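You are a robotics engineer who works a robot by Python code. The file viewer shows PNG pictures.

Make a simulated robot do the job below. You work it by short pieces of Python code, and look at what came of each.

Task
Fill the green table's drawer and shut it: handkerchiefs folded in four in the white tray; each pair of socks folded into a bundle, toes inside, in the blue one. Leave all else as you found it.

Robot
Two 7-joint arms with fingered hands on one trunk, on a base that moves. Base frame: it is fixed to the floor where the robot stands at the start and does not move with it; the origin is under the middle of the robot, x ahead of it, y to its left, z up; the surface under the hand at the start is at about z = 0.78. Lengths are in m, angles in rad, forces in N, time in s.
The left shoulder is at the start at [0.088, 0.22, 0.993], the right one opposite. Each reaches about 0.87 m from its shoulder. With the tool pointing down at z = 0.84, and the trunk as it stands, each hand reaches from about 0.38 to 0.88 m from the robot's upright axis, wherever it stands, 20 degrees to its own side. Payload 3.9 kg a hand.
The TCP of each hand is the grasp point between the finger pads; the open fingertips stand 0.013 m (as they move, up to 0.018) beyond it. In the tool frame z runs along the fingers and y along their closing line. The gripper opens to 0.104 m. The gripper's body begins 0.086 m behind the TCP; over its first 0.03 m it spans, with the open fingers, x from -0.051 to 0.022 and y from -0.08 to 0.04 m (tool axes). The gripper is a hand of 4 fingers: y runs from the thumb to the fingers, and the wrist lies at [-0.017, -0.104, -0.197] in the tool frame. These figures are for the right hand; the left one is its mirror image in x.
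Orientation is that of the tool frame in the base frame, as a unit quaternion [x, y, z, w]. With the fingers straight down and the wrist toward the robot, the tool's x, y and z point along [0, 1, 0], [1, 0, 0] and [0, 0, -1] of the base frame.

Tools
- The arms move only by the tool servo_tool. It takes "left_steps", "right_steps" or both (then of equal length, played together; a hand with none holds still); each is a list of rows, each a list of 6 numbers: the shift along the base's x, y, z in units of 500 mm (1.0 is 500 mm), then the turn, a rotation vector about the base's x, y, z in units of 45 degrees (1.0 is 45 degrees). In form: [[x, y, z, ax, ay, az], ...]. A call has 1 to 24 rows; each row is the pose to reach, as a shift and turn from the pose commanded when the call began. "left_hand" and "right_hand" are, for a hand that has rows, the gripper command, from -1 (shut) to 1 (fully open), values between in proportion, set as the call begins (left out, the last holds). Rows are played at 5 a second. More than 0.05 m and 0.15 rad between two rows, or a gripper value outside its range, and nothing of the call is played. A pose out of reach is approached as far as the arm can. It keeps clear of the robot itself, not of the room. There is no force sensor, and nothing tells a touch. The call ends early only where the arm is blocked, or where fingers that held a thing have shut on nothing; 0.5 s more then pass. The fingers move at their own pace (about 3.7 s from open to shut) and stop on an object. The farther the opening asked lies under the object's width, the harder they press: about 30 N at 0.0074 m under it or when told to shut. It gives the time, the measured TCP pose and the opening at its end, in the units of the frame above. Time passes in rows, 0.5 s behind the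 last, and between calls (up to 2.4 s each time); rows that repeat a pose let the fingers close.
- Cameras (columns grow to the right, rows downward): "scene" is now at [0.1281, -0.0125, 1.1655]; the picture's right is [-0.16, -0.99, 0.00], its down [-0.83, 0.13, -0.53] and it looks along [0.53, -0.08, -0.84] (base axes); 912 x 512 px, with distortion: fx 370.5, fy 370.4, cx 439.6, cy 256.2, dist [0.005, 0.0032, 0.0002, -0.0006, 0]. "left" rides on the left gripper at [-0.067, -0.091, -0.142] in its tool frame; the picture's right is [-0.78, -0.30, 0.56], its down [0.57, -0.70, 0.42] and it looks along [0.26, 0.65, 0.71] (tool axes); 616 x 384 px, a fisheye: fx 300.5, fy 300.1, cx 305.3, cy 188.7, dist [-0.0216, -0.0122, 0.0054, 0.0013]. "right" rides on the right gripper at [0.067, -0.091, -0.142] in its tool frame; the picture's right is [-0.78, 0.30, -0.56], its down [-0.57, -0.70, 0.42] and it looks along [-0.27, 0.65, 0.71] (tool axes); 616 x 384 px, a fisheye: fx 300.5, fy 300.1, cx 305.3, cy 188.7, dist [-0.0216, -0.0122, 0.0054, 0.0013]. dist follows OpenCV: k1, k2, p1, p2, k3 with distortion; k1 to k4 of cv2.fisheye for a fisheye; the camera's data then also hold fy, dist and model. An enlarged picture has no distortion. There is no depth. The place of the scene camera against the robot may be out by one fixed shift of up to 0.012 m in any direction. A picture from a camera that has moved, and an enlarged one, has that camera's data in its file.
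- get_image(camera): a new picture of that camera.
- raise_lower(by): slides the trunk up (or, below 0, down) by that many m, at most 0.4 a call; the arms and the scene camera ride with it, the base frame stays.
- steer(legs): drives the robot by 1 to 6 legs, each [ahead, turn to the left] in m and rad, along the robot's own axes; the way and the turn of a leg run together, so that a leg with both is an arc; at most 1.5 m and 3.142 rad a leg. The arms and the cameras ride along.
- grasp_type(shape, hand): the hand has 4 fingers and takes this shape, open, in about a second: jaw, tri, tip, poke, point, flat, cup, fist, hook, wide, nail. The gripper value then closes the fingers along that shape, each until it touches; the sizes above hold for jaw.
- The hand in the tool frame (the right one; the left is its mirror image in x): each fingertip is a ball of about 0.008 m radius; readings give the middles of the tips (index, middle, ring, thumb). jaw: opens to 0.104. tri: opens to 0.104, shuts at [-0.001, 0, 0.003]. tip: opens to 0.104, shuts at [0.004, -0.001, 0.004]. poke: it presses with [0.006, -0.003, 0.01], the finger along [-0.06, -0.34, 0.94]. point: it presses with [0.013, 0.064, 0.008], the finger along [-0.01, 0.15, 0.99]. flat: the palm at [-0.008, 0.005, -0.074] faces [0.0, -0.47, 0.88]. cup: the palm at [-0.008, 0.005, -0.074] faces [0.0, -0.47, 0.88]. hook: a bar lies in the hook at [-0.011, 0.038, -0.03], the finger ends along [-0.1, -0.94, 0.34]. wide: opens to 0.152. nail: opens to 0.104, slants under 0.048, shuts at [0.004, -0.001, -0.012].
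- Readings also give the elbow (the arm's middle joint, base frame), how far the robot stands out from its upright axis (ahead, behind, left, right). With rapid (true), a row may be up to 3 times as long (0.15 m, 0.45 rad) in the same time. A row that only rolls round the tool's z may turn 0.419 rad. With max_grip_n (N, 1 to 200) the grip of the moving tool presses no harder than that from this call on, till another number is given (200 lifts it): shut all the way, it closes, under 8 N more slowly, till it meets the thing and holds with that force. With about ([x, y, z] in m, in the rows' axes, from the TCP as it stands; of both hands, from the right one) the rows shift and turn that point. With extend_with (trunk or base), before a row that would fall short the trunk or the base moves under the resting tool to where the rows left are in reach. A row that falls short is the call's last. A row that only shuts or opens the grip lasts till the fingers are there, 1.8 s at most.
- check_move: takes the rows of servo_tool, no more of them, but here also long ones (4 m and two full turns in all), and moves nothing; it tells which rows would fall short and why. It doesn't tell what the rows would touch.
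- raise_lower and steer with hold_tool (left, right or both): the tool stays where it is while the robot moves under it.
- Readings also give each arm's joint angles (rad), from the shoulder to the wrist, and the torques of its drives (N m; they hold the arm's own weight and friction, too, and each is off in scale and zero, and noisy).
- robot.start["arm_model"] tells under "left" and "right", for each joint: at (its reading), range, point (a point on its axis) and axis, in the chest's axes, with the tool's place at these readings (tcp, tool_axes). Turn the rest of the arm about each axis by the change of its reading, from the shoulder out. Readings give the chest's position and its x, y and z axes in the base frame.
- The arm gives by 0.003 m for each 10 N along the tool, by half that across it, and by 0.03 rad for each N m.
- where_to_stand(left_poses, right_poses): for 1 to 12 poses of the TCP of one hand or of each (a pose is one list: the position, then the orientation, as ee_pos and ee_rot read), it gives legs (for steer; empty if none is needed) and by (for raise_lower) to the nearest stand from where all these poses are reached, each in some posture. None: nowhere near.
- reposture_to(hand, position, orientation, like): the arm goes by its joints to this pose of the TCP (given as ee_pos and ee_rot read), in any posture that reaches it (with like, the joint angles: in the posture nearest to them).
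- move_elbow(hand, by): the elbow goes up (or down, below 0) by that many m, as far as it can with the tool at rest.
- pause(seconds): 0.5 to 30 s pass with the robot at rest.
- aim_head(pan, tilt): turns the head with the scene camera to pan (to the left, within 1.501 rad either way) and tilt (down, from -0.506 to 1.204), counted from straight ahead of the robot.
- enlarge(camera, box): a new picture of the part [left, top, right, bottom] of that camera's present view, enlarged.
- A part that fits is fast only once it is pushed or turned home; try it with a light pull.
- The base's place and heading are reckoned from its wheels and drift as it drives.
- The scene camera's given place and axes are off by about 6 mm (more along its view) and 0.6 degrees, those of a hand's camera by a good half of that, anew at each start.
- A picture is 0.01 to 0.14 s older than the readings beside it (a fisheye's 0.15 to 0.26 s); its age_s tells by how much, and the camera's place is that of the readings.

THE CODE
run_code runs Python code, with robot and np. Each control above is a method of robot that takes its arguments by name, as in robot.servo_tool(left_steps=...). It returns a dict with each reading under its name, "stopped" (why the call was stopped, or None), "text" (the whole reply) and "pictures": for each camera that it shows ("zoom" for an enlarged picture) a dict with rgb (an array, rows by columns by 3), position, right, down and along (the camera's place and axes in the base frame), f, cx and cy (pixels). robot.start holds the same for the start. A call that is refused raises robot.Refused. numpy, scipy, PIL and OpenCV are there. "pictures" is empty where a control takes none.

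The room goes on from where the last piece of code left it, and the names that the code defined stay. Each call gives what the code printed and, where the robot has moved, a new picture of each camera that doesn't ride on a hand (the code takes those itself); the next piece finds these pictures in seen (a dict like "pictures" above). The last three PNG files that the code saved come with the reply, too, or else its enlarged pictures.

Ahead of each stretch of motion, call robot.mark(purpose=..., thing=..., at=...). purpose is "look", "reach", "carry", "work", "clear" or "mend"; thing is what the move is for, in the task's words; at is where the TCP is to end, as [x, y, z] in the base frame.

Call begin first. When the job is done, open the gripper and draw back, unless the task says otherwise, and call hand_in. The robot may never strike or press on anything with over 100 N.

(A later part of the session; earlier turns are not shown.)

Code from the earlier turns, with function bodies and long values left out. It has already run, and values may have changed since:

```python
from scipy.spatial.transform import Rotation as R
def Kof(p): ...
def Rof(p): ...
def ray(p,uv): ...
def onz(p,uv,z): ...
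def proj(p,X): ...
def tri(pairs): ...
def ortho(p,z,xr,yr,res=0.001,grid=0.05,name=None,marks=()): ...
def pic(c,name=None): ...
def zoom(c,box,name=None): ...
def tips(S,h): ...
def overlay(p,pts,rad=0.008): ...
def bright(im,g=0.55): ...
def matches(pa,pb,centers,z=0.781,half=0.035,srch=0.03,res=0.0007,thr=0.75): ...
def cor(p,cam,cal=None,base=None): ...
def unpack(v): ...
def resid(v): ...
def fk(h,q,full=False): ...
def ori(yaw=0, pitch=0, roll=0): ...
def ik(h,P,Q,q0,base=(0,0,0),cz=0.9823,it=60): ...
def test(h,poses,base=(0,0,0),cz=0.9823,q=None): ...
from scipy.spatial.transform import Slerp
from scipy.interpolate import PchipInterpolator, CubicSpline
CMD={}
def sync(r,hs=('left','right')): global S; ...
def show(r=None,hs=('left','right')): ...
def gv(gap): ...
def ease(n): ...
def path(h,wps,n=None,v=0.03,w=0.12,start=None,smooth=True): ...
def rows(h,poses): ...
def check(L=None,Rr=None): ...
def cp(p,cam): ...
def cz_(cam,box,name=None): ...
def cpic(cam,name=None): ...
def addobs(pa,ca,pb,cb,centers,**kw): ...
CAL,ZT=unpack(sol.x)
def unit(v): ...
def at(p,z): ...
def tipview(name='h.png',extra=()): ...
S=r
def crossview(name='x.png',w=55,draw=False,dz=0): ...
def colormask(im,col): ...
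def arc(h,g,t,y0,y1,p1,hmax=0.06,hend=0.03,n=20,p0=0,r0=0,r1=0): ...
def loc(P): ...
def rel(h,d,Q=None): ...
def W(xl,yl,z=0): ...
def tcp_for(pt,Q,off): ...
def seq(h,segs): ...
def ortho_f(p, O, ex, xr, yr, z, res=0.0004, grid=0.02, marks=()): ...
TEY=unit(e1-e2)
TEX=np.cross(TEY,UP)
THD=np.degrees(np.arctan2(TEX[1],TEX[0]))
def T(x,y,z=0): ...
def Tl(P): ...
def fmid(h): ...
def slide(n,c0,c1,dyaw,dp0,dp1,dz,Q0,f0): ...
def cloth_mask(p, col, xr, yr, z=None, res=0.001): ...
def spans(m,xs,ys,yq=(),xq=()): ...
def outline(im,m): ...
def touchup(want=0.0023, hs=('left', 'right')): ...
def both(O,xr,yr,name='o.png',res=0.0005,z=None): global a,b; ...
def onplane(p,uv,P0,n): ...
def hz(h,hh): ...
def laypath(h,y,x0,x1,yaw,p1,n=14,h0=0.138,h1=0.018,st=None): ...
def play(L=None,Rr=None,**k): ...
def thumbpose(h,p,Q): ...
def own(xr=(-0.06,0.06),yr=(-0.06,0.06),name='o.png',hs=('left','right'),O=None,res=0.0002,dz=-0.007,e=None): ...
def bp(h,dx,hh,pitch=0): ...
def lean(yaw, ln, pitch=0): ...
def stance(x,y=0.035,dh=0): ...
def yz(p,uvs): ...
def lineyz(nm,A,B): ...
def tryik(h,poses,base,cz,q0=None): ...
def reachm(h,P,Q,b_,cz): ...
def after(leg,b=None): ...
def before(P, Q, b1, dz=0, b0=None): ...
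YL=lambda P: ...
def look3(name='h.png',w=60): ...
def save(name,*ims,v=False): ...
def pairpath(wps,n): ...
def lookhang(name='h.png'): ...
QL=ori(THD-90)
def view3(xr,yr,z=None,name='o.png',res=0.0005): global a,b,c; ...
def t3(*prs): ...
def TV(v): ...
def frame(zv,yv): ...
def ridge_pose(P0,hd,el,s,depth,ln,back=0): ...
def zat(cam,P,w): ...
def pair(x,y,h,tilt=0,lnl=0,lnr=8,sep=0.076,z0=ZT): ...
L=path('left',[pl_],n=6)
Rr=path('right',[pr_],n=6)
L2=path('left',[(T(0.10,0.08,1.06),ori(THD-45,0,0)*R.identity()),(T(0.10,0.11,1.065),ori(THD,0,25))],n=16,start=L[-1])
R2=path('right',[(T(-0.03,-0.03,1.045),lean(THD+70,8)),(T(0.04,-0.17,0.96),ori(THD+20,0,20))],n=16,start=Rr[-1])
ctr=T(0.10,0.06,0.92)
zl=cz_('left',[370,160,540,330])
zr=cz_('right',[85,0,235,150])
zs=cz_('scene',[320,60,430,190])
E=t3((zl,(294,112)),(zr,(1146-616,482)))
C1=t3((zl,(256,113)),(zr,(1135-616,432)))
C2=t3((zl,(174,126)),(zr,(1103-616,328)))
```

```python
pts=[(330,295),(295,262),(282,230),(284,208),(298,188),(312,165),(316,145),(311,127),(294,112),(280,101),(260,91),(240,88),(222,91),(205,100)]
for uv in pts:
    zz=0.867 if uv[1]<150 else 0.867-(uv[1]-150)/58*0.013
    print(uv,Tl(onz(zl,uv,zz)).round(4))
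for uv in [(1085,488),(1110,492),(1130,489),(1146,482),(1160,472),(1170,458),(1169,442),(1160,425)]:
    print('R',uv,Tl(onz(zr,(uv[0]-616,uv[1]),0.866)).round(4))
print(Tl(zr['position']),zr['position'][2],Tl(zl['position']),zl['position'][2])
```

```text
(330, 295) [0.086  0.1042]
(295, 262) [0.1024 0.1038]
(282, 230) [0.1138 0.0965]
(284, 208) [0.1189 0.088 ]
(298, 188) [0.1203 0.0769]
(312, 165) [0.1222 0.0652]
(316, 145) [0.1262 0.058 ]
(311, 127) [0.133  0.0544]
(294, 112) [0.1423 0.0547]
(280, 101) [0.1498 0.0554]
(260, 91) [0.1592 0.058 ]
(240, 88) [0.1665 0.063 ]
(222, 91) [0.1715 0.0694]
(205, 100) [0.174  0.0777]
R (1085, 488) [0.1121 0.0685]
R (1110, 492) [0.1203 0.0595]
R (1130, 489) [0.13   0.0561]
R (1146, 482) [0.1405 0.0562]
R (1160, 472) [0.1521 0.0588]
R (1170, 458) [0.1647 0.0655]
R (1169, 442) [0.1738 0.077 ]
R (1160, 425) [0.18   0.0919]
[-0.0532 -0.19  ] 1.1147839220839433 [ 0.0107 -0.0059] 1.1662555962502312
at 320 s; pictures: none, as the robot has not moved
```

```python
Qg=ori(THD,0,62)
G=T(0.1435,0.0775,0.892)
Pg=G-Qg.apply([0,0,0.0035])-CAL['right'][6:9]
pre=Pg-Qg.apply([0,0,0.065])
bb=S['robot x, y, heading']
seqR=[(pre,Qg),(Pg,Qg),(T(0.11,-0.04,0.92),ori(THD,0,25)),(T(0.05,-0.125,0.93),ori(THD,0,-8)),(T(0.2,-0.125,0.81),ori(THD,-20,-8)),(T(0.1,-0.03,0.8),ori(THD+90)),(T(-0.155,0.17,0.83),lean(THD+90,8)),(T(-0.155,0.3,0.70),lean(THD+90,8))]
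for q0 in ([0.9,0.9,-1.0,1.9,0.5,-1.0,1.0],[1.3,1.0,-1.5,1.9,-0.5,-0.8,1.5]):
    for o in tryik('right',seqR,bb,1.131,q0): print(o)
    print()
```

```text
(np.float64(0.0), np.float64(0.49), [0.44, 0.83, -0.66, 2.02, 0.86, -0.55, 1.35], [0.21, -0.41, -0.17])
(np.float64(0.0), np.float64(0.59), [0.42, 0.6, -0.7, 1.92, 0.66, -0.6, 1.35], [0.21, -0.36, -0.21])
(np.float64(0.0), np.float64(0.3), [0.59, 0.99, -0.71, 2.22, 0.72, -1.14, 1.32], [0.23, -0.44, -0.12])
(np.float64(0.0), np.float64(0.06), [0.89, 1.28, -1.01, 2.45, 0.72, -1.51, 1.33], [0.24, -0.47, -0.02])
(np.float64(0.0), np.float64(0.7), [1.16, 0.81, -1.29, 1.49, 1.07, -1.31, 0.96], [0.34, -0.36, -0.05])
(np.float64(0.0), np.float64(0.77), [0.93, 0.91, -1.04, 1.74, 1.67, -1.01, -0.75], [0.3, -0.4, -0.08])
(np.float64(0.0), np.float64(0.16), [0.84, 0.55, -1.4, 2.35, 0.59, -1.15, 0.31], [0.3, -0.32, -0.16])
(np.float64(0.0), np.float64(0.47), [0.74, 0.07, -1.55, 1.67, 0.42, -0.93, 0.26], [0.27, -0.19, -0.22])

(np.float64(0.0), np.float64(0.51), [0.68, 1.07, -1.01, 2.0, 0.62, -0.29, 1.81], [0.24, -0.45, -0.1])
(np.float64(0.0), np.float64(0.6), [0.54, 0.75, -0.87, 1.91, 0.57, -0.46, 1.6], [0.23, -0.39, -0.18])
(np.float64(0.0), np.float64(0.28), [0.73, 1.13, -0.88, 2.23, 0.76, -1.02, 1.44], [0.24, -0.45, -0.07])
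(np.float64(0.0), np.float64(0.05), [0.97, 1.32, -1.09, 2.46, 0.75, -1.47, 1.36], [0.24, -0.47, -0.01])
(np.float64(0.0), np.float64(0.72), [1.18, 0.82, -1.32, 1.49, 1.08, -1.29, 0.97], [0.34, -0.36, -0.04])
(np.float64(0.0), np.float64(0.77), [0.94, 0.91, -1.05, 1.74, 1.68, -1.0, -0.75], [0.3, -0.4, -0.08])
(np.float64(0.0), np.float64(0.16), [0.85, 0.55, -1.4, 2.35, 0.59, -1.15, 0.31], [0.3, -0.32, -0.16])
(np.float64(0.0), np.float64(0.47), [0.75, 0.07, -1.55, 1.67, 0.42, -0.93, 0.26], [0.27, -0.19, -0.22])
at 320 s; pictures: none, as the robot has not moved
```

```python
q1=np.array([0.68,1.07,-1.01,2.0,0.62,-0.29,1.81]); q0=np.array(S['right_joint angles'])
def fkw(h,q,bb=None,cz=None):
    bb=bb or S['robot x, y, heading']; cz=cz or S['chest position'][2]
    P,Q=fk(h,q); Rb=R.from_euler('z',bb[2]); return Rb.apply(P)+[bb[0],bb[1],cz],Rb*R.from_matrix(Q)
for s in np.linspace(0,1,9):
    P,Q=fkw('right',q0+(q1-q0)*s); print(Tl(P).round(3),P[2].round(3),Q.apply([0,0,1]).round(2))
print(Tl(pre),pre[2])
```

```text
[ 0.041 -0.17 ] 0.96 [-0.09  0.33 -0.94]
[ 0.06  -0.133] 0.97 [-0.06  0.38 -0.92]
[ 0.077 -0.091] 0.975 [-0.04  0.46 -0.89]
[ 0.092 -0.051] 0.976 [-0.02  0.54 -0.84]
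[ 0.105 -0.015] 0.975 [-0.    0.63 -0.78]
[0.117 0.012] 0.971 [ 0.02  0.71 -0.71]
[0.129 0.027] 0.962 [ 0.03  0.78 -0.63]
[0.139 0.029] 0.947 [ 0.05  0.83 -0.55]
[0.146 0.018] 0.925 [ 0.07  0.88 -0.47]
[0.1439 0.0186] 0.9244973300287003
at 320 s; pictures: none, as the robot has not moved
```

```python
r=robot.reposture_to(hand='right',position=[float(x) for x in pre],orientation=[float(x) for x in Qg.as_quat()],like=[float(x) for x in q1]); sync(r,['right']); show(r)
Rr=path('right',[(Pg-Qg.apply([0,0,0.035]),Qg)],n=5)
play(None,Rr,gr=0.06)
tp=tips(S,'right')[[0,1,3]]+CAL['right'][6:9]
zl=cz_('left',[370,130,560,320]); zr=zat('right',G,100)
save('h.png',bright(overlay(zl,list(tp)),0.55),bright(overlay(zr,[G]),0.5))
```

```text
t 323.2 stopped: None base [-0.0307, 0.0041, -0.079] cz 1.1306
left [0.5176, 0.0336, 1.0658] err [-0.4 -0.2  0.8] ang 0.008 gap 0.0 q [ 1.61  0.89 -1.26  2.07  1.08 -1.87  1.26] 
   tips [[-0.0073, 0.0043, 0.0043], [0.0106, -0.0005, 0.0042], [0.0296, -0.0051, -0.0645], [0.0002, -0.0085, 0.0039]] tipz [1.0588 1.0665 1.1367 1.0623]
right [0.555, -0.0608, 0.9239] err [0. 0. 0.] ang 0.000 gap 0.0344 q [ 0.67  1.07 -1.    2.    0.63 -0.29  1.79] 
   tips [[0.0085, 0.0257, 0.0042], [-0.0111, 0.0259, 0.0043], [-0.03, -0.0074, -0.0541], [0.0001, -0.0268, 0.0029]] tipz [0.9295 0.9122 0.923  0.9225]
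t 324.4 stopped: None base [-0.0307, 0.0041, -0.079] cz 1.1306
right [0.5565, -0.0339, 0.9114] err [-0.2  0.5  1. ] ang 0.009 gap 0.0612 q [ 0.65  0.96 -0.99  1.96  0.57 -0.33  1.79] 
   tips [[0.0098, 0.0384, 0.0046], [-0.0111, 0.0388, 0.0043], [-0.03, -0.0074, -0.0541], [-0.0002, -0.039, 0.0034]] tipz [0.9179 0.8995 0.9099 0.9097]
at 325 s; pictures: scene, h.png
```

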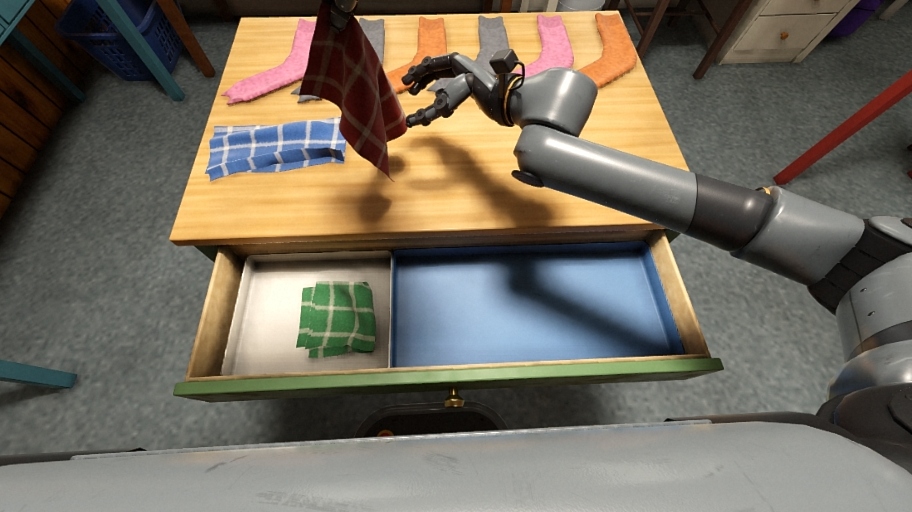

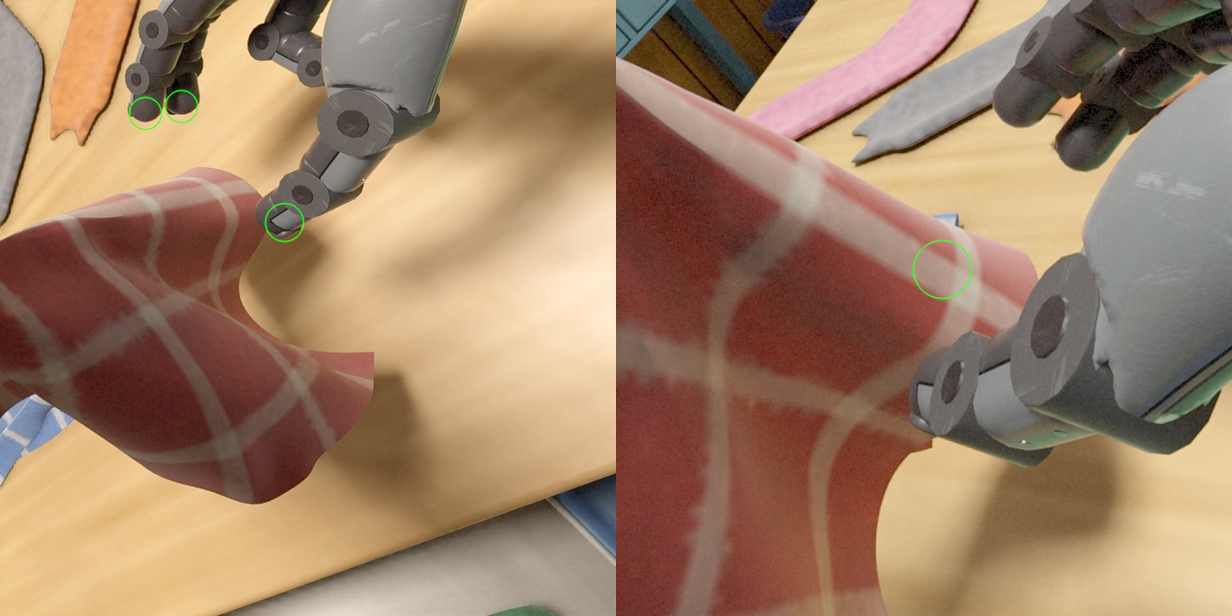

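```python
Pg=Pg-0.002*TEY
play(None,path('right',[(Pg,Qg)],n=4),quiet=True)
play(None,[CMD['right']]*3,gr=0,max_grip_n=18)
zl=cz_('left',[370,130,560,320]); zr=zat('right',G,100); zs=zat('scene',G,55)
save('h.png',bright(zl['rgb'],0.55),bright(zr['rgb'],0.5)); save('s.png',bright(zs['rgb'],0.5))
```

```text
t 329.3 stopped: None base [-0.0307, 0.0041, -0.079] cz 1.1306
right [0.5591, -0.0049, 0.8946] err [0.2 0.6 0.6] ang 0.009 gap 0.0 q [ 0.62  0.83 -0.99  1.9   0.49 -0.37  1.79] 
   tips [[0.0076, 0.0017, 0.0033], [-0.0106, 0.0026, 0.0036], [-0.0295, -0.0057, -0.0627], [-0.0013, -0.0093, 0.0043]] tipz [0.8998 0.8835 0.8975 0.8915]
at 330 s; pictures: scene, h.png, s.png
```

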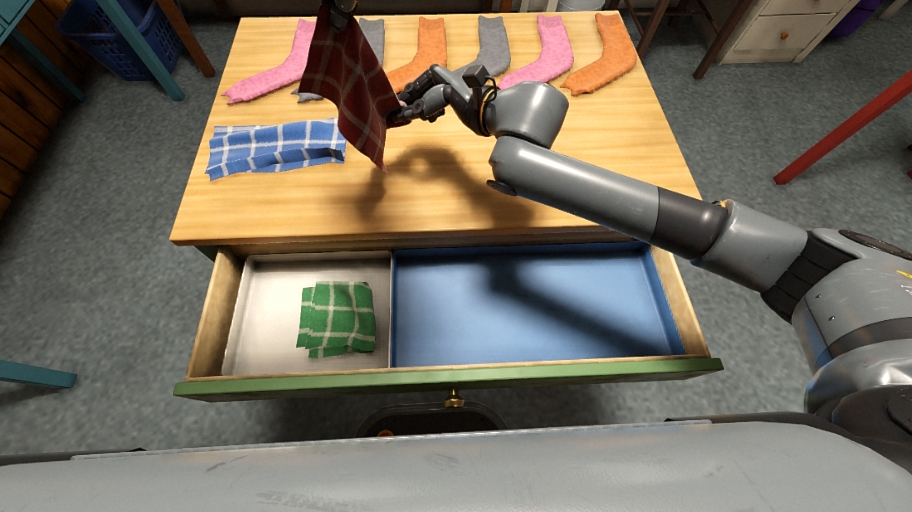

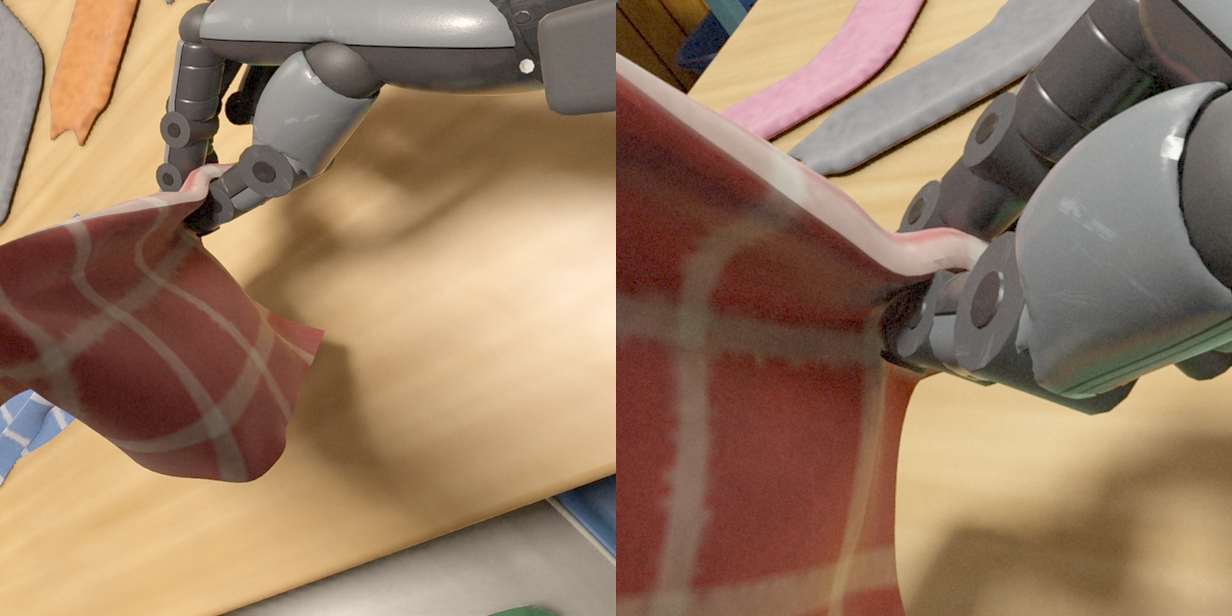

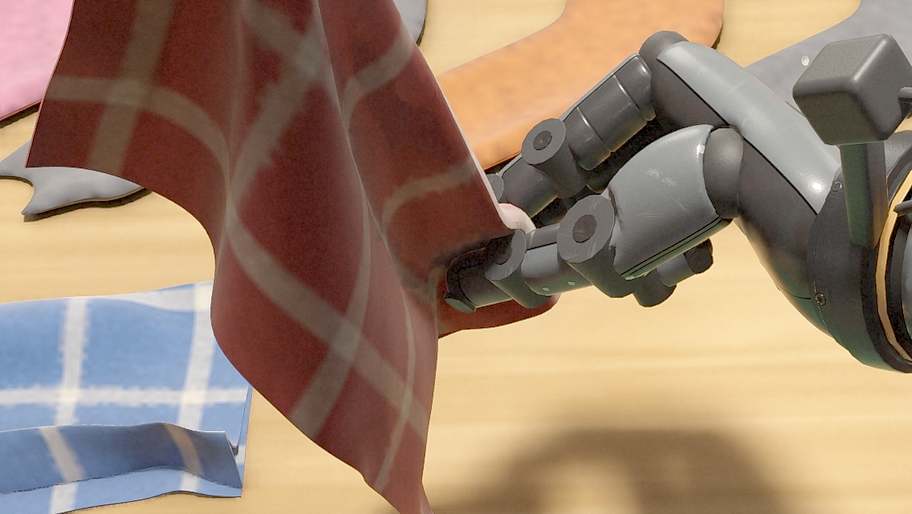

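```python
def dual(wps,n):
    # wps: list of (poseL,poseR); common timing; the line between the hands turns rather than shrinks
    W=[(CMD['left'],CMD['right'])]+list(wps)
    d=[max(np.linalg.norm(W[i+1][k][0]-W[i][k][0])/0.03 for k in (0,1)) for i in range(len(wps))]
    d=[max(d[i],max((W[i+1][k][1]*W[i][k][1].inv()).magnitude()/0.12 for k in (0,1)),1e-3) for i in range(len(wps))]
    s=np.r_[0,np.cumsum(d)]; u=np.minimum(ease(n)*s[-1],s[-1])
    f=(lambda A: PchipInterpolator(s,np.array(A))(u)) if len(wps)>1 else (lambda A: np.array(A)[0]+(np.array(A)[1]-np.array(A)[0])*(u/s[-1]).reshape([-1]+[1]*(np.array(A).ndim-1)))
    C=f([(w[0][0]+w[1][0])/2 for w in W]); D=f([w[0][0]-w[1][0] for w in W]); Ln=f([np.linalg.norm(w[0][0]-w[1][0]) for w in W])
    D=D/np.linalg.norm(D,axis=1)[:,None]*Ln[:,None]
    Qs=[Slerp(s,R.concatenate([w[k][1] for w in W]))(u) for k in (0,1)]
    return [(C[i]+D[i]/2,Qs[0][i]) for i in range(n)],[(C[i]-D[i]/2,Qs[1][i]) for i in range(n)]
L,Rr=dual([((T(0.085,0.09,1.01),ori(THD,0,10)),(T(0.105,-0.07,0.92),ori(THD,0,22))),((T(0.07,0.068,0.925),ori(THD,0,-3)),(T(0.07,-0.118,0.917),ori(THD,0,-5)))],17)
check(L,Rr); play(L,Rr)
ctr=T(0.07,-0.025,0.87)
zs=zat('scene',ctr,95); save('s.png',bright(zs['rgb'],0.5)); save('h.png',bright(cpic('left')['rgb'],0.6),bright(cpic('right')['rgb'],0.6))
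```

```text
every row is in reach
left fingertips at the last pose, as now bent (base frame): [[0.488, -0.013, 0.921], [0.485, 0.005, 0.921], [0.482, 0.028, 0.988], [0.475, -0.005, 0.921]]
right fingertips at the last pose, as now bent (base frame): [[0.472, -0.185, 0.913], [0.471, -0.203, 0.915], [0.463, -0.215, 0.984], [0.46, -0.192, 0.914]]
t 333.4 stopped: None base [-0.0307, 0.0041, -0.079] cz 1.1303
left [0.4843, -0.0061, 0.9259] err [-0.5 -0.4  0.9] ang 0.005 gap 0.0 q [ 1.26  1.   -1.33  2.28  0.77 -1.41  1.64] 
   tips [[-0.0073, 0.0043, 0.0043], [0.0106, 0.0008, 0.0054], [0.0296, -0.0051, -0.0645], [0.0002, -0.0085, 0.0039]] tipz [0.922  0.92   0.9889 0.922 ]
right [0.4698, -0.1909, 0.9173] err [-0.3  0.3  0.3] ang 0.007 gap 0.0 q [ 1.1   1.33 -1.25  2.39  0.76 -1.34  1.42] 
   tips [[0.0076, 0.0017, 0.0033], [-0.0117, 0.0013, 0.0035], [-0.0303, -0.005, -0.0636], [-0.0021, -0.0099, 0.0038]] tipz [0.9134 0.9148 0.9832 0.9137]
at 334 s; pictures: scene, s.png, h.png
```

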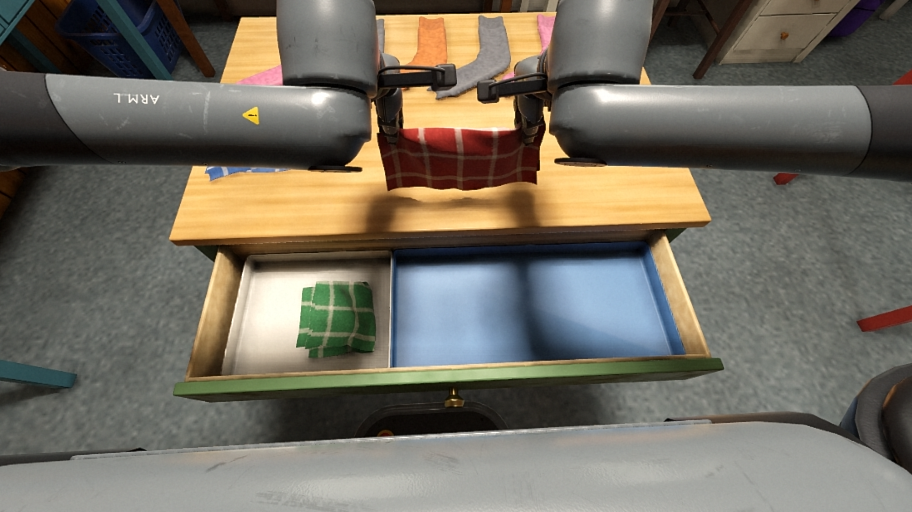

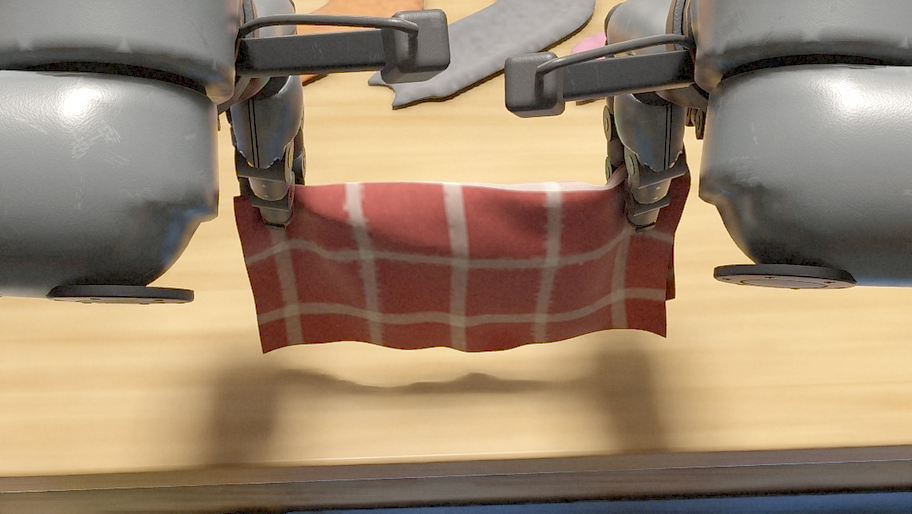

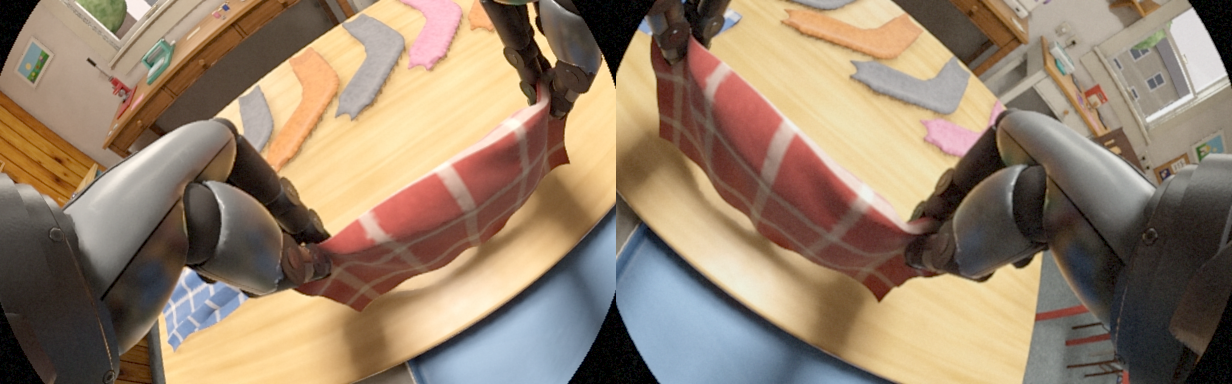

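```python
def hp(x,h,pit,yc=0.012,dx=-0.008,dh=-0.006):
    return ((T(x,yc+0.094,ZT+h+0.001),ori(THD,pit,-2)),(T(x+dx*min(1,max(0,(0.12-h)/0.1)),yc-0.094,ZT+h+0.005+dh*min(1,h/0.12)),ori(THD,pit,-2)))
L,Rr=dual([hp(0.052,0.128,0),hp(0.10,0.10,-5),hp(0.155,0.058,-12),hp(0.19,0.019,-20)],18)
check(L,Rr); play(L,Rr)
view3((0.02,0.26),(-0.14,0.17))
```

```text
every row is in reach
left fingertips at the last pose, as now bent (base frame): [[0.608, 0.015, 0.792], [0.607, 0.034, 0.793], [0.626, 0.053, 0.859], [0.597, 0.023, 0.797]]
right fingertips at the last pose, as now bent (base frame): [[0.585, -0.157, 0.797], [0.584, -0.175, 0.798], [0.599, -0.193, 0.864], [0.573, -0.165, 0.801]]
t 337.8 stopped: None base [-0.0307, 0.0041, -0.079] cz 1.1302
left [0.6071, 0.0221, 0.7981] err [-0.3 -0.6  0.5] ang 0.005 gap 0.0 q [ 1.24  0.71 -1.38  1.47  1.16 -1.16  1.1 ] 
   tips [[-0.0073, 0.0043, 0.0043], [0.0106, 0.0008, 0.0054], [0.0296, -0.0051, -0.0645], [0.0, -0.0088, 0.005]] tipz [0.7928 0.7924 0.8595 0.7964]
right [0.5849, -0.1636, 0.8006] err [ 0.3  0.5 -0. ] ang 0.004 gap 0.0 q [ 1.17  0.81 -1.33  1.56  1.1  -1.23  1.06] 
   tips [[0.0076, 0.0017, 0.0033], [-0.0117, 0.0013, 0.0035], [-0.0303, -0.005, -0.0636], [-0.0021, -0.0099, 0.0038]] tipz [0.7967 0.7973 0.8631 0.8005]
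at 338 s; pictures: scene, o.png
```

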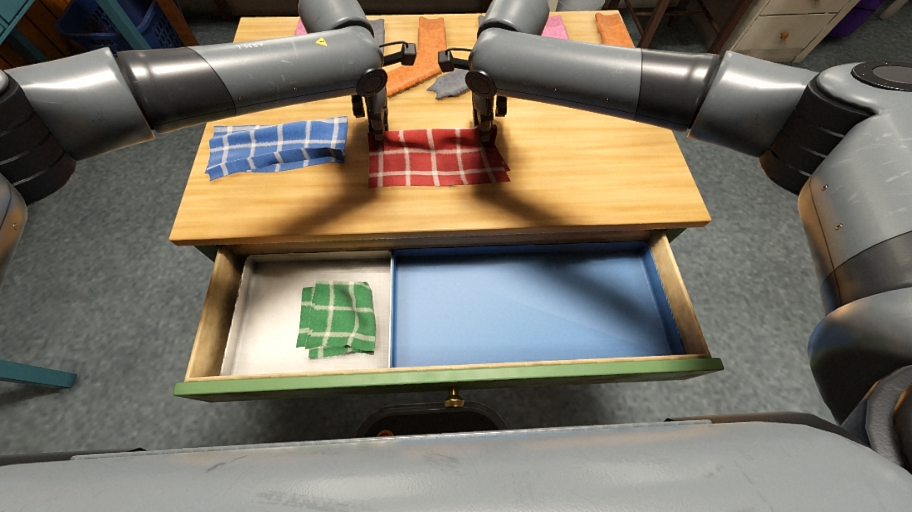

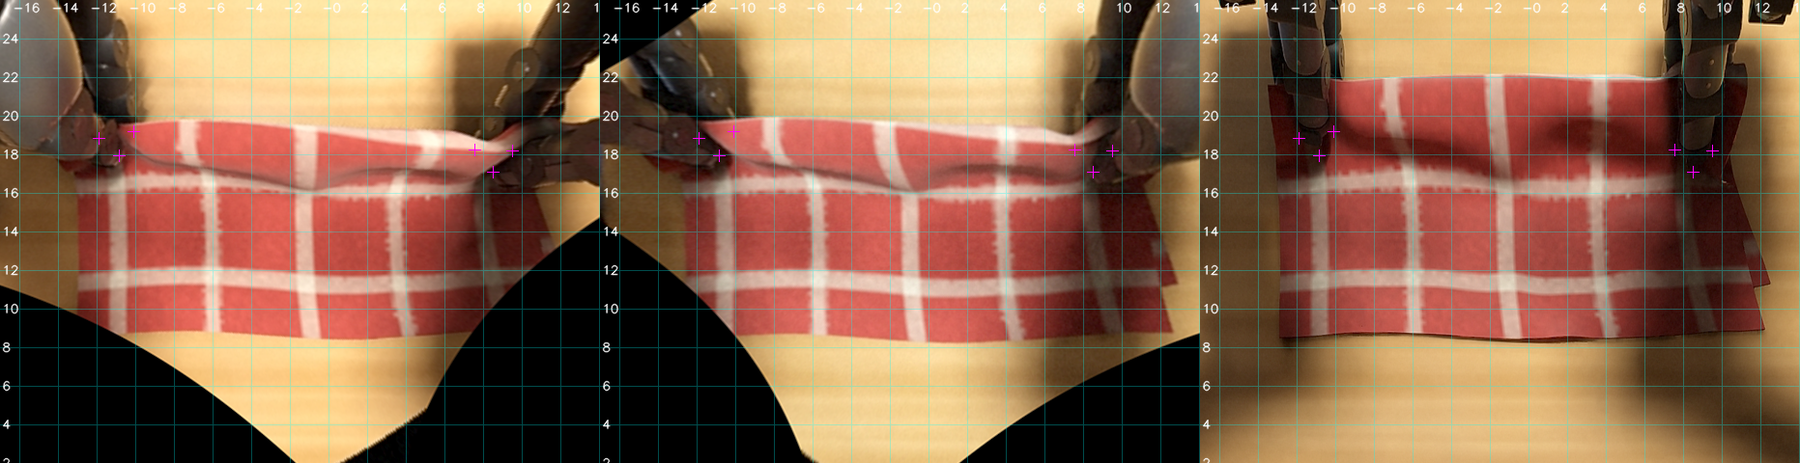

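```python
zs1=zat('scene',T(0.15,-0.11,0.785),40); zs2=zat('scene',T(0.15,0.125,0.785),40)
save('s.png',bright(zs2['rgb'][:,150:760],0.55),bright(zs1['rgb'][:,150:760],0.55))
crossview(w=70)
```

```text
at 338 s; pictures: s.png, x.png
```

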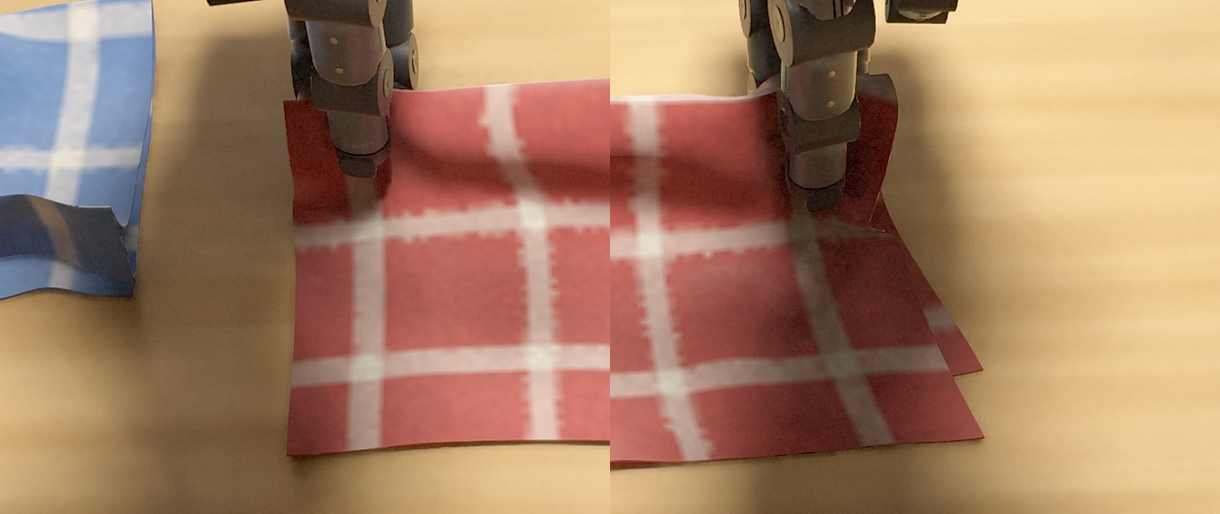

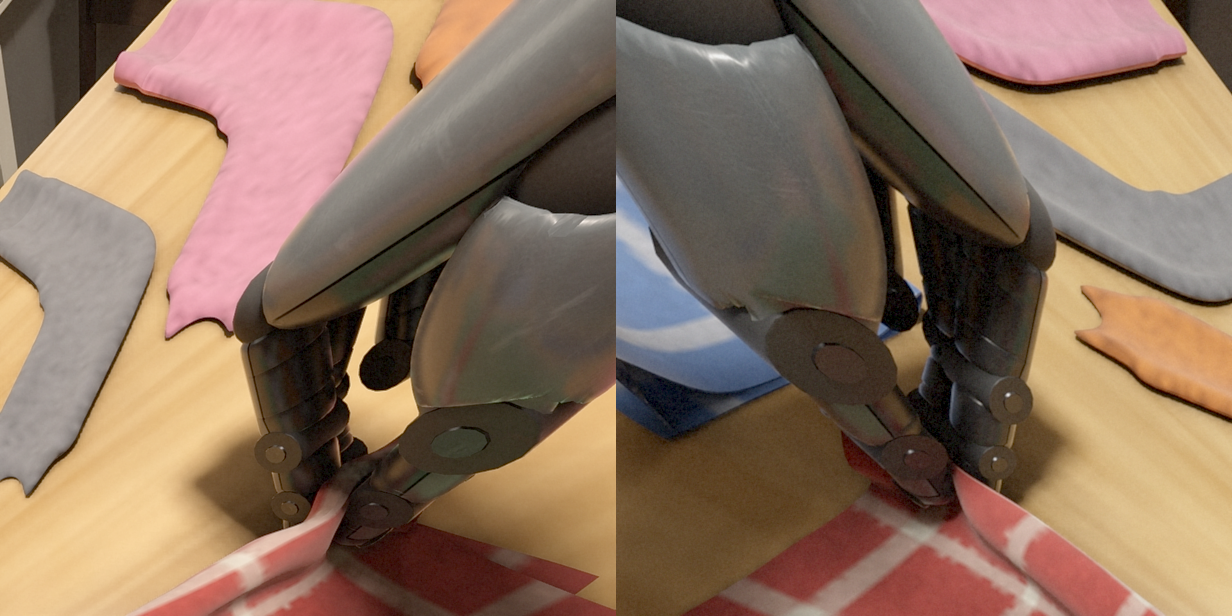

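```python
L,Rr=dual([hp(0.195,0.017,-22),hp(0.208,0.017,-22)],6)
play(L,Rr,gl=0.026,gr=0.026,quiet=True)
L,Rr=dual([hp(0.222,0.025,-18),hp(0.228,0.06,-8)],5)
play(L,Rr)
view3((0.02,0.26),(-0.14,0.17))
```

```text
t 341.1 stopped: None base [-0.0307, 0.0041, -0.079] cz 1.1311
left [0.6444, 0.019, 0.8392] err [-0.9 -0.7  0.6] ang 0.007 gap 0.0274 q [ 1.27  0.76 -1.39  1.53  0.99 -1.08  1.21] 
   tips [[-0.0089, 0.0216, 0.0041], [0.0111, 0.021, 0.0042], [0.0306, -0.0067, -0.0547], [0.0007, -0.0219, 0.0034]] tipz [0.8324 0.8316 0.8931 0.839 ]
right [0.6256, -0.1669, 0.84] err [-0.1  0.4  0.4] ang 0.005 gap 0.0257 q [ 1.18  0.84 -1.31  1.59  0.93 -1.15  1.13] 
   tips [[0.0089, 0.0213, 0.0041], [-0.0112, 0.0216, 0.0032], [-0.0298, -0.0064, -0.0537], [-0.0001, -0.0217, 0.0034]] tipz [0.8327 0.8342 0.8951 0.8397]
at 341 s; pictures: scene, o.png
```

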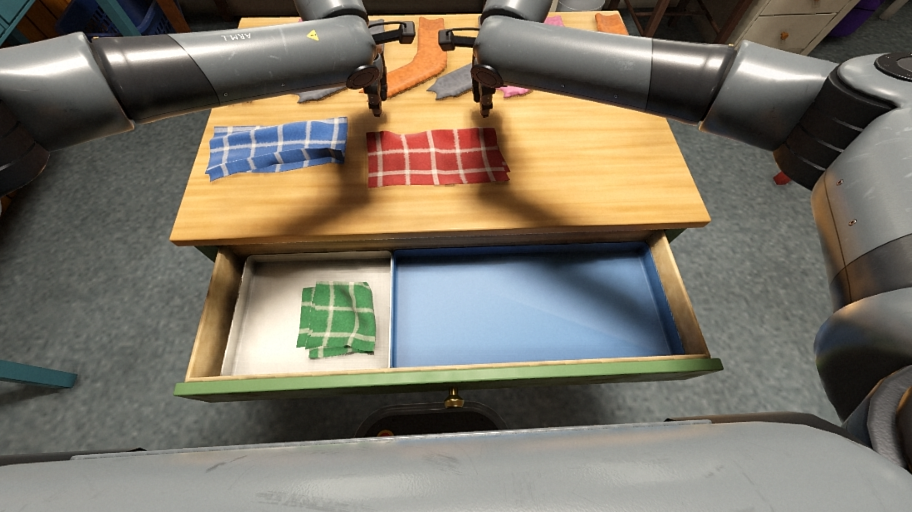

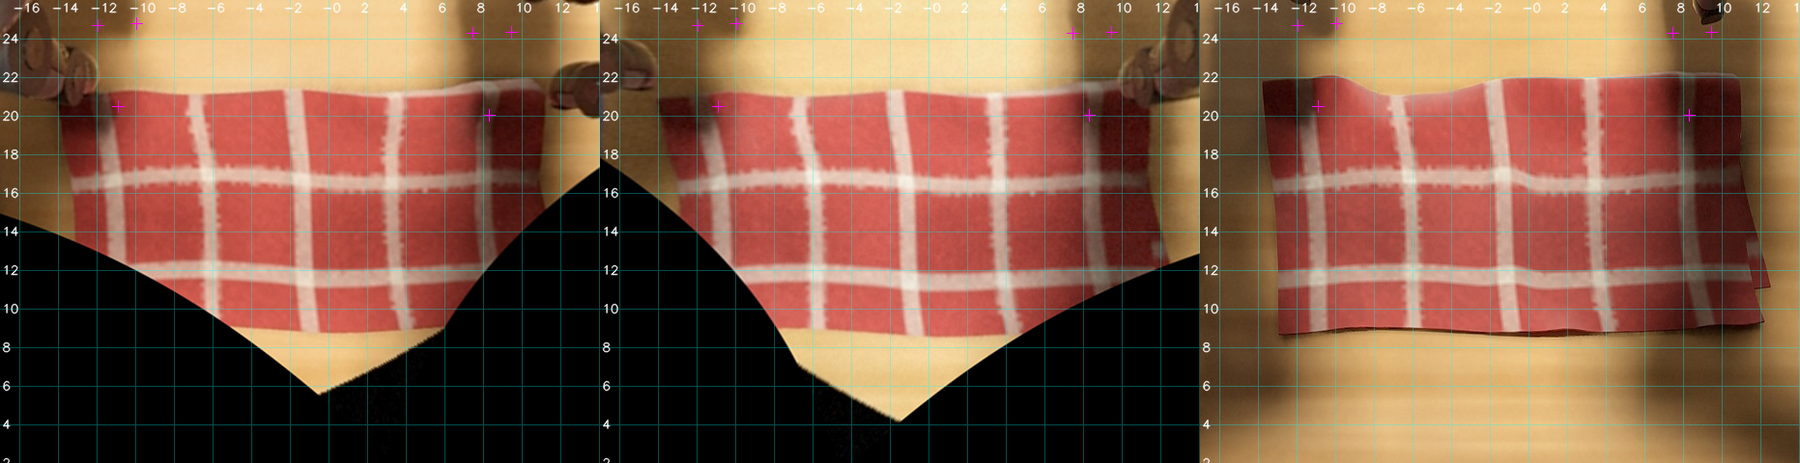

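```python
robot.mark(purpose='reach',thing='red handkerchief',at=list(T(0.195,0.013,0.787)))
PL=T(0.192,0.0135,0)-at(CAL['left'][6:9],0); PR=T(0.113,0.006,0)-at(CAL['right'][6:9],0)
QL2=ori(THD-90,1.5); QR3=lean(THD+90,9,2)
L=path('left',[(T(0.205,0.06,0.835),ori(THD-50)),(at(PL,0.812),QL2)],n=15)
Rr=path('right',[(T(0.14,-0.09,0.845),lean(THD+45,4)),(at(PR-0.005*TEX,0.835),QR3)],n=15)
check(L,Rr); play(L,Rr,gr=0.036)
view3((0.04,0.26),(-0.14,0.16))
```

```text
every row is in reach
left fingertips at the last pose, as now bent (base frame): [[0.591, -0.093, 0.809], [0.611, -0.095, 0.809], [0.632, -0.067, 0.866], [0.603, -0.051, 0.809]]
right fingertips at the last pose, as now bent (base frame): [[0.511, -0.046, 0.831], [0.531, -0.049, 0.834], [0.539, -0.08, 0.893], [0.517, -0.091, 0.832]]
t 345.1 stopped: None base [-0.0307, 0.0041, -0.079] cz 1.1304
left [0.6015, -0.0731, 0.8126] err [-0.5 -0.2  0.6] ang 0.004 gap 0.0274 q [ 1.25  0.5  -1.2   1.11  1.87 -1.01 -0.92] 
   tips [[-0.0089, 0.0216, 0.0041], [0.0111, 0.021, 0.0042], [0.0306, -0.0067, -0.0547], [0.0007, -0.0219, 0.0034]] tipz [0.809  0.8089 0.8671 0.8087]
right [0.5185, -0.0708, 0.8355] err [ 0.2 -1.9  0.5] ang 0.007 gap 0.0356 q [ 1.21  1.   -1.34  1.86  1.71 -0.71 -0.66] 
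   tips [[0.009, 0.0247, 0.0035], [-0.0109, 0.0259, 0.0042], [-0.0298, -0.0064, -0.0537], [0.0, -0.0274, 0.0029]] tipz [0.8316 0.834  0.8928 0.8316]
at 345 s; pictures: scene, o.png
```

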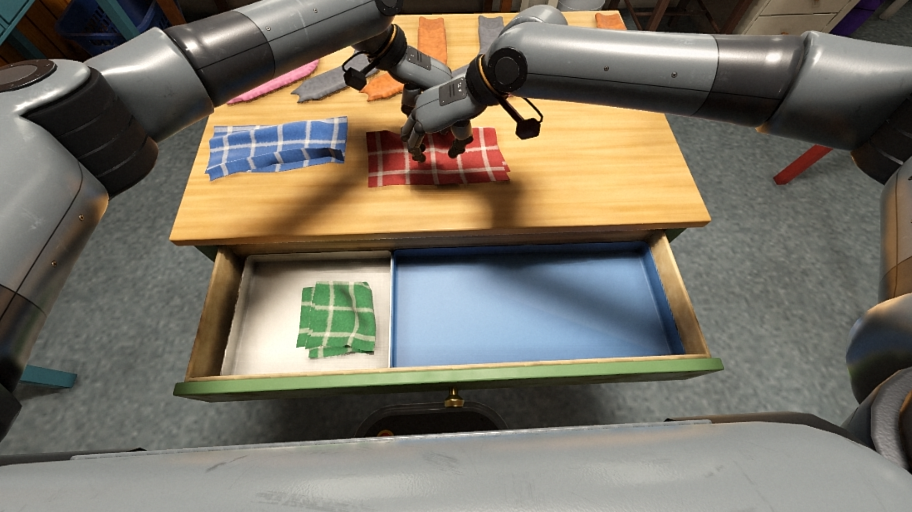

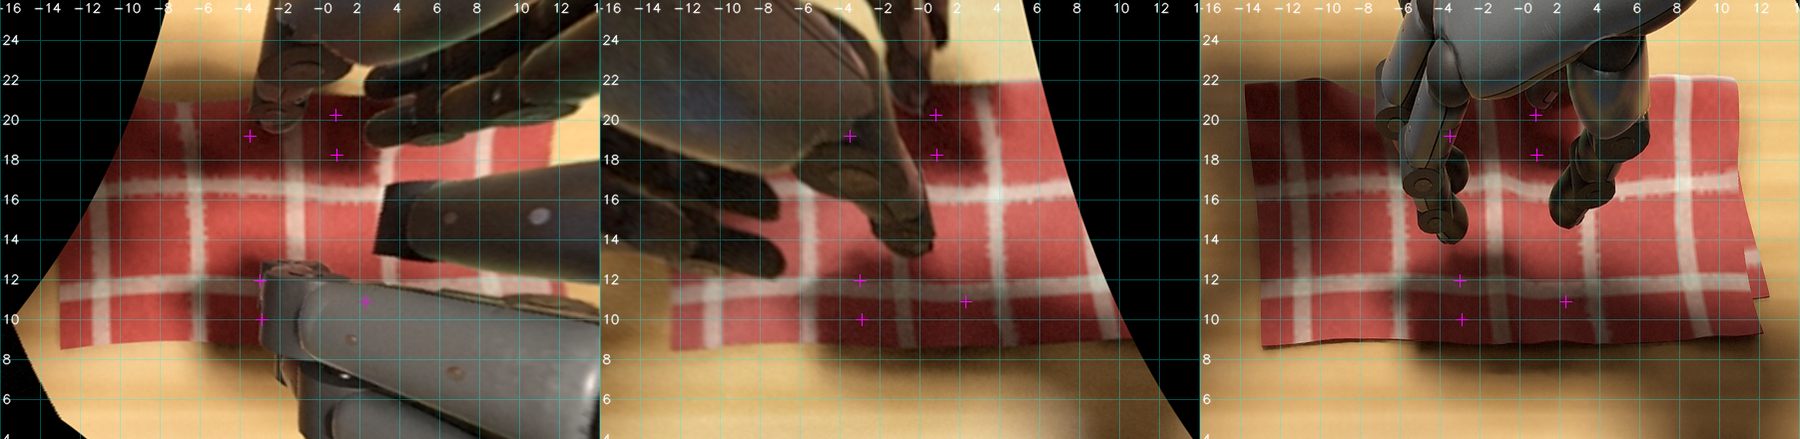

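```python
PL=PL+0.004*TEX-0.003*TEY
play(path('left',[(at(PL,0.7845),QL2)],n=4),None)
```

```text
t 346.4 stopped: None base [-0.0307, 0.0041, -0.079] cz 1.1305
left [0.605, -0.0763, 0.7882] err [-0.8 -0.1  3.7] ang 0.005 gap 0.0275 q [ 1.23  0.44 -1.19  1.01  1.86 -1.01 -0.97] 
   tips [[-0.0089, 0.0216, 0.0041], [0.0111, 0.021, 0.0042], [0.0306, -0.0067, -0.0547], [0.0007, -0.0219, 0.0034]] tipz [0.7846 0.7845 0.8428 0.7843]
at 346 s; pictures: scene
```

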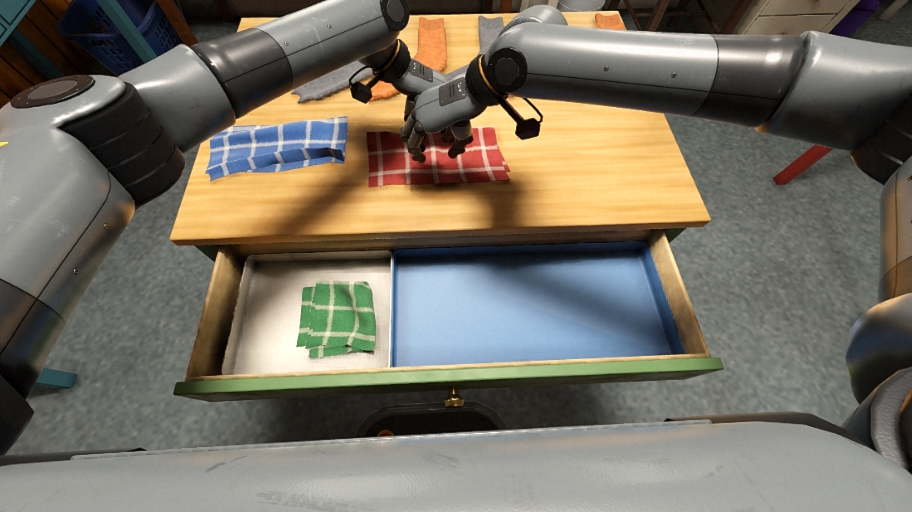

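```python
robot.mark(purpose='work',thing='red handkerchief',at=list(at(PL,0.84)))
play([CMD['left']]*2,None,gl=0,max_grip_n=18)
play(path('left',[(at(PL,0.84),QL)],n=6),None)
view3((0.04,0.26),(-0.14,0.16))
zs=zat('scene',T(0.13,0.01,0.79),55); save('s.png',bright(zs['rgb'],0.55),bright(zat('right',T(0.12,0.01,0.79),90)['rgb'],0.5))
```

```text
t 348.7 stopped: None base [-0.0307, 0.0041, -0.079] cz 1.1306
left [0.606, -0.0768, 0.7877] err [ 0.2 -0.6  3.2] ang 0.005 gap 0.0 q [ 1.23  0.44 -1.18  1.02  1.86 -1.   -0.98] 
   tips [[-0.0071, 0.0021, 0.0042], [0.011, -0.0045, 0.0016], [0.0305, -0.0068, -0.0612], [0.0007, -0.0047, 0.0021]] tipz [0.7835 0.786  0.8488 0.7855]
t 350.5 stopped: None base [-0.0307, 0.0041, -0.079] cz 1.1311
left [0.6055, -0.0763, 0.8408] err [-0.3 -0.1  0.8] ang 0.007 gap 0.0 q [ 1.3   0.52 -1.2   1.13  1.87 -1.04 -0.87] 
   tips [[-0.0071, 0.0021, 0.0042], [0.0105, 0.0035, 0.0023], [0.0304, -0.0072, -0.0557], [0.0009, -0.0078, 0.0026]] tipz [0.8366 0.8386 0.8967 0.8382]
at 353 s; pictures: scene, o.png, s.png
```

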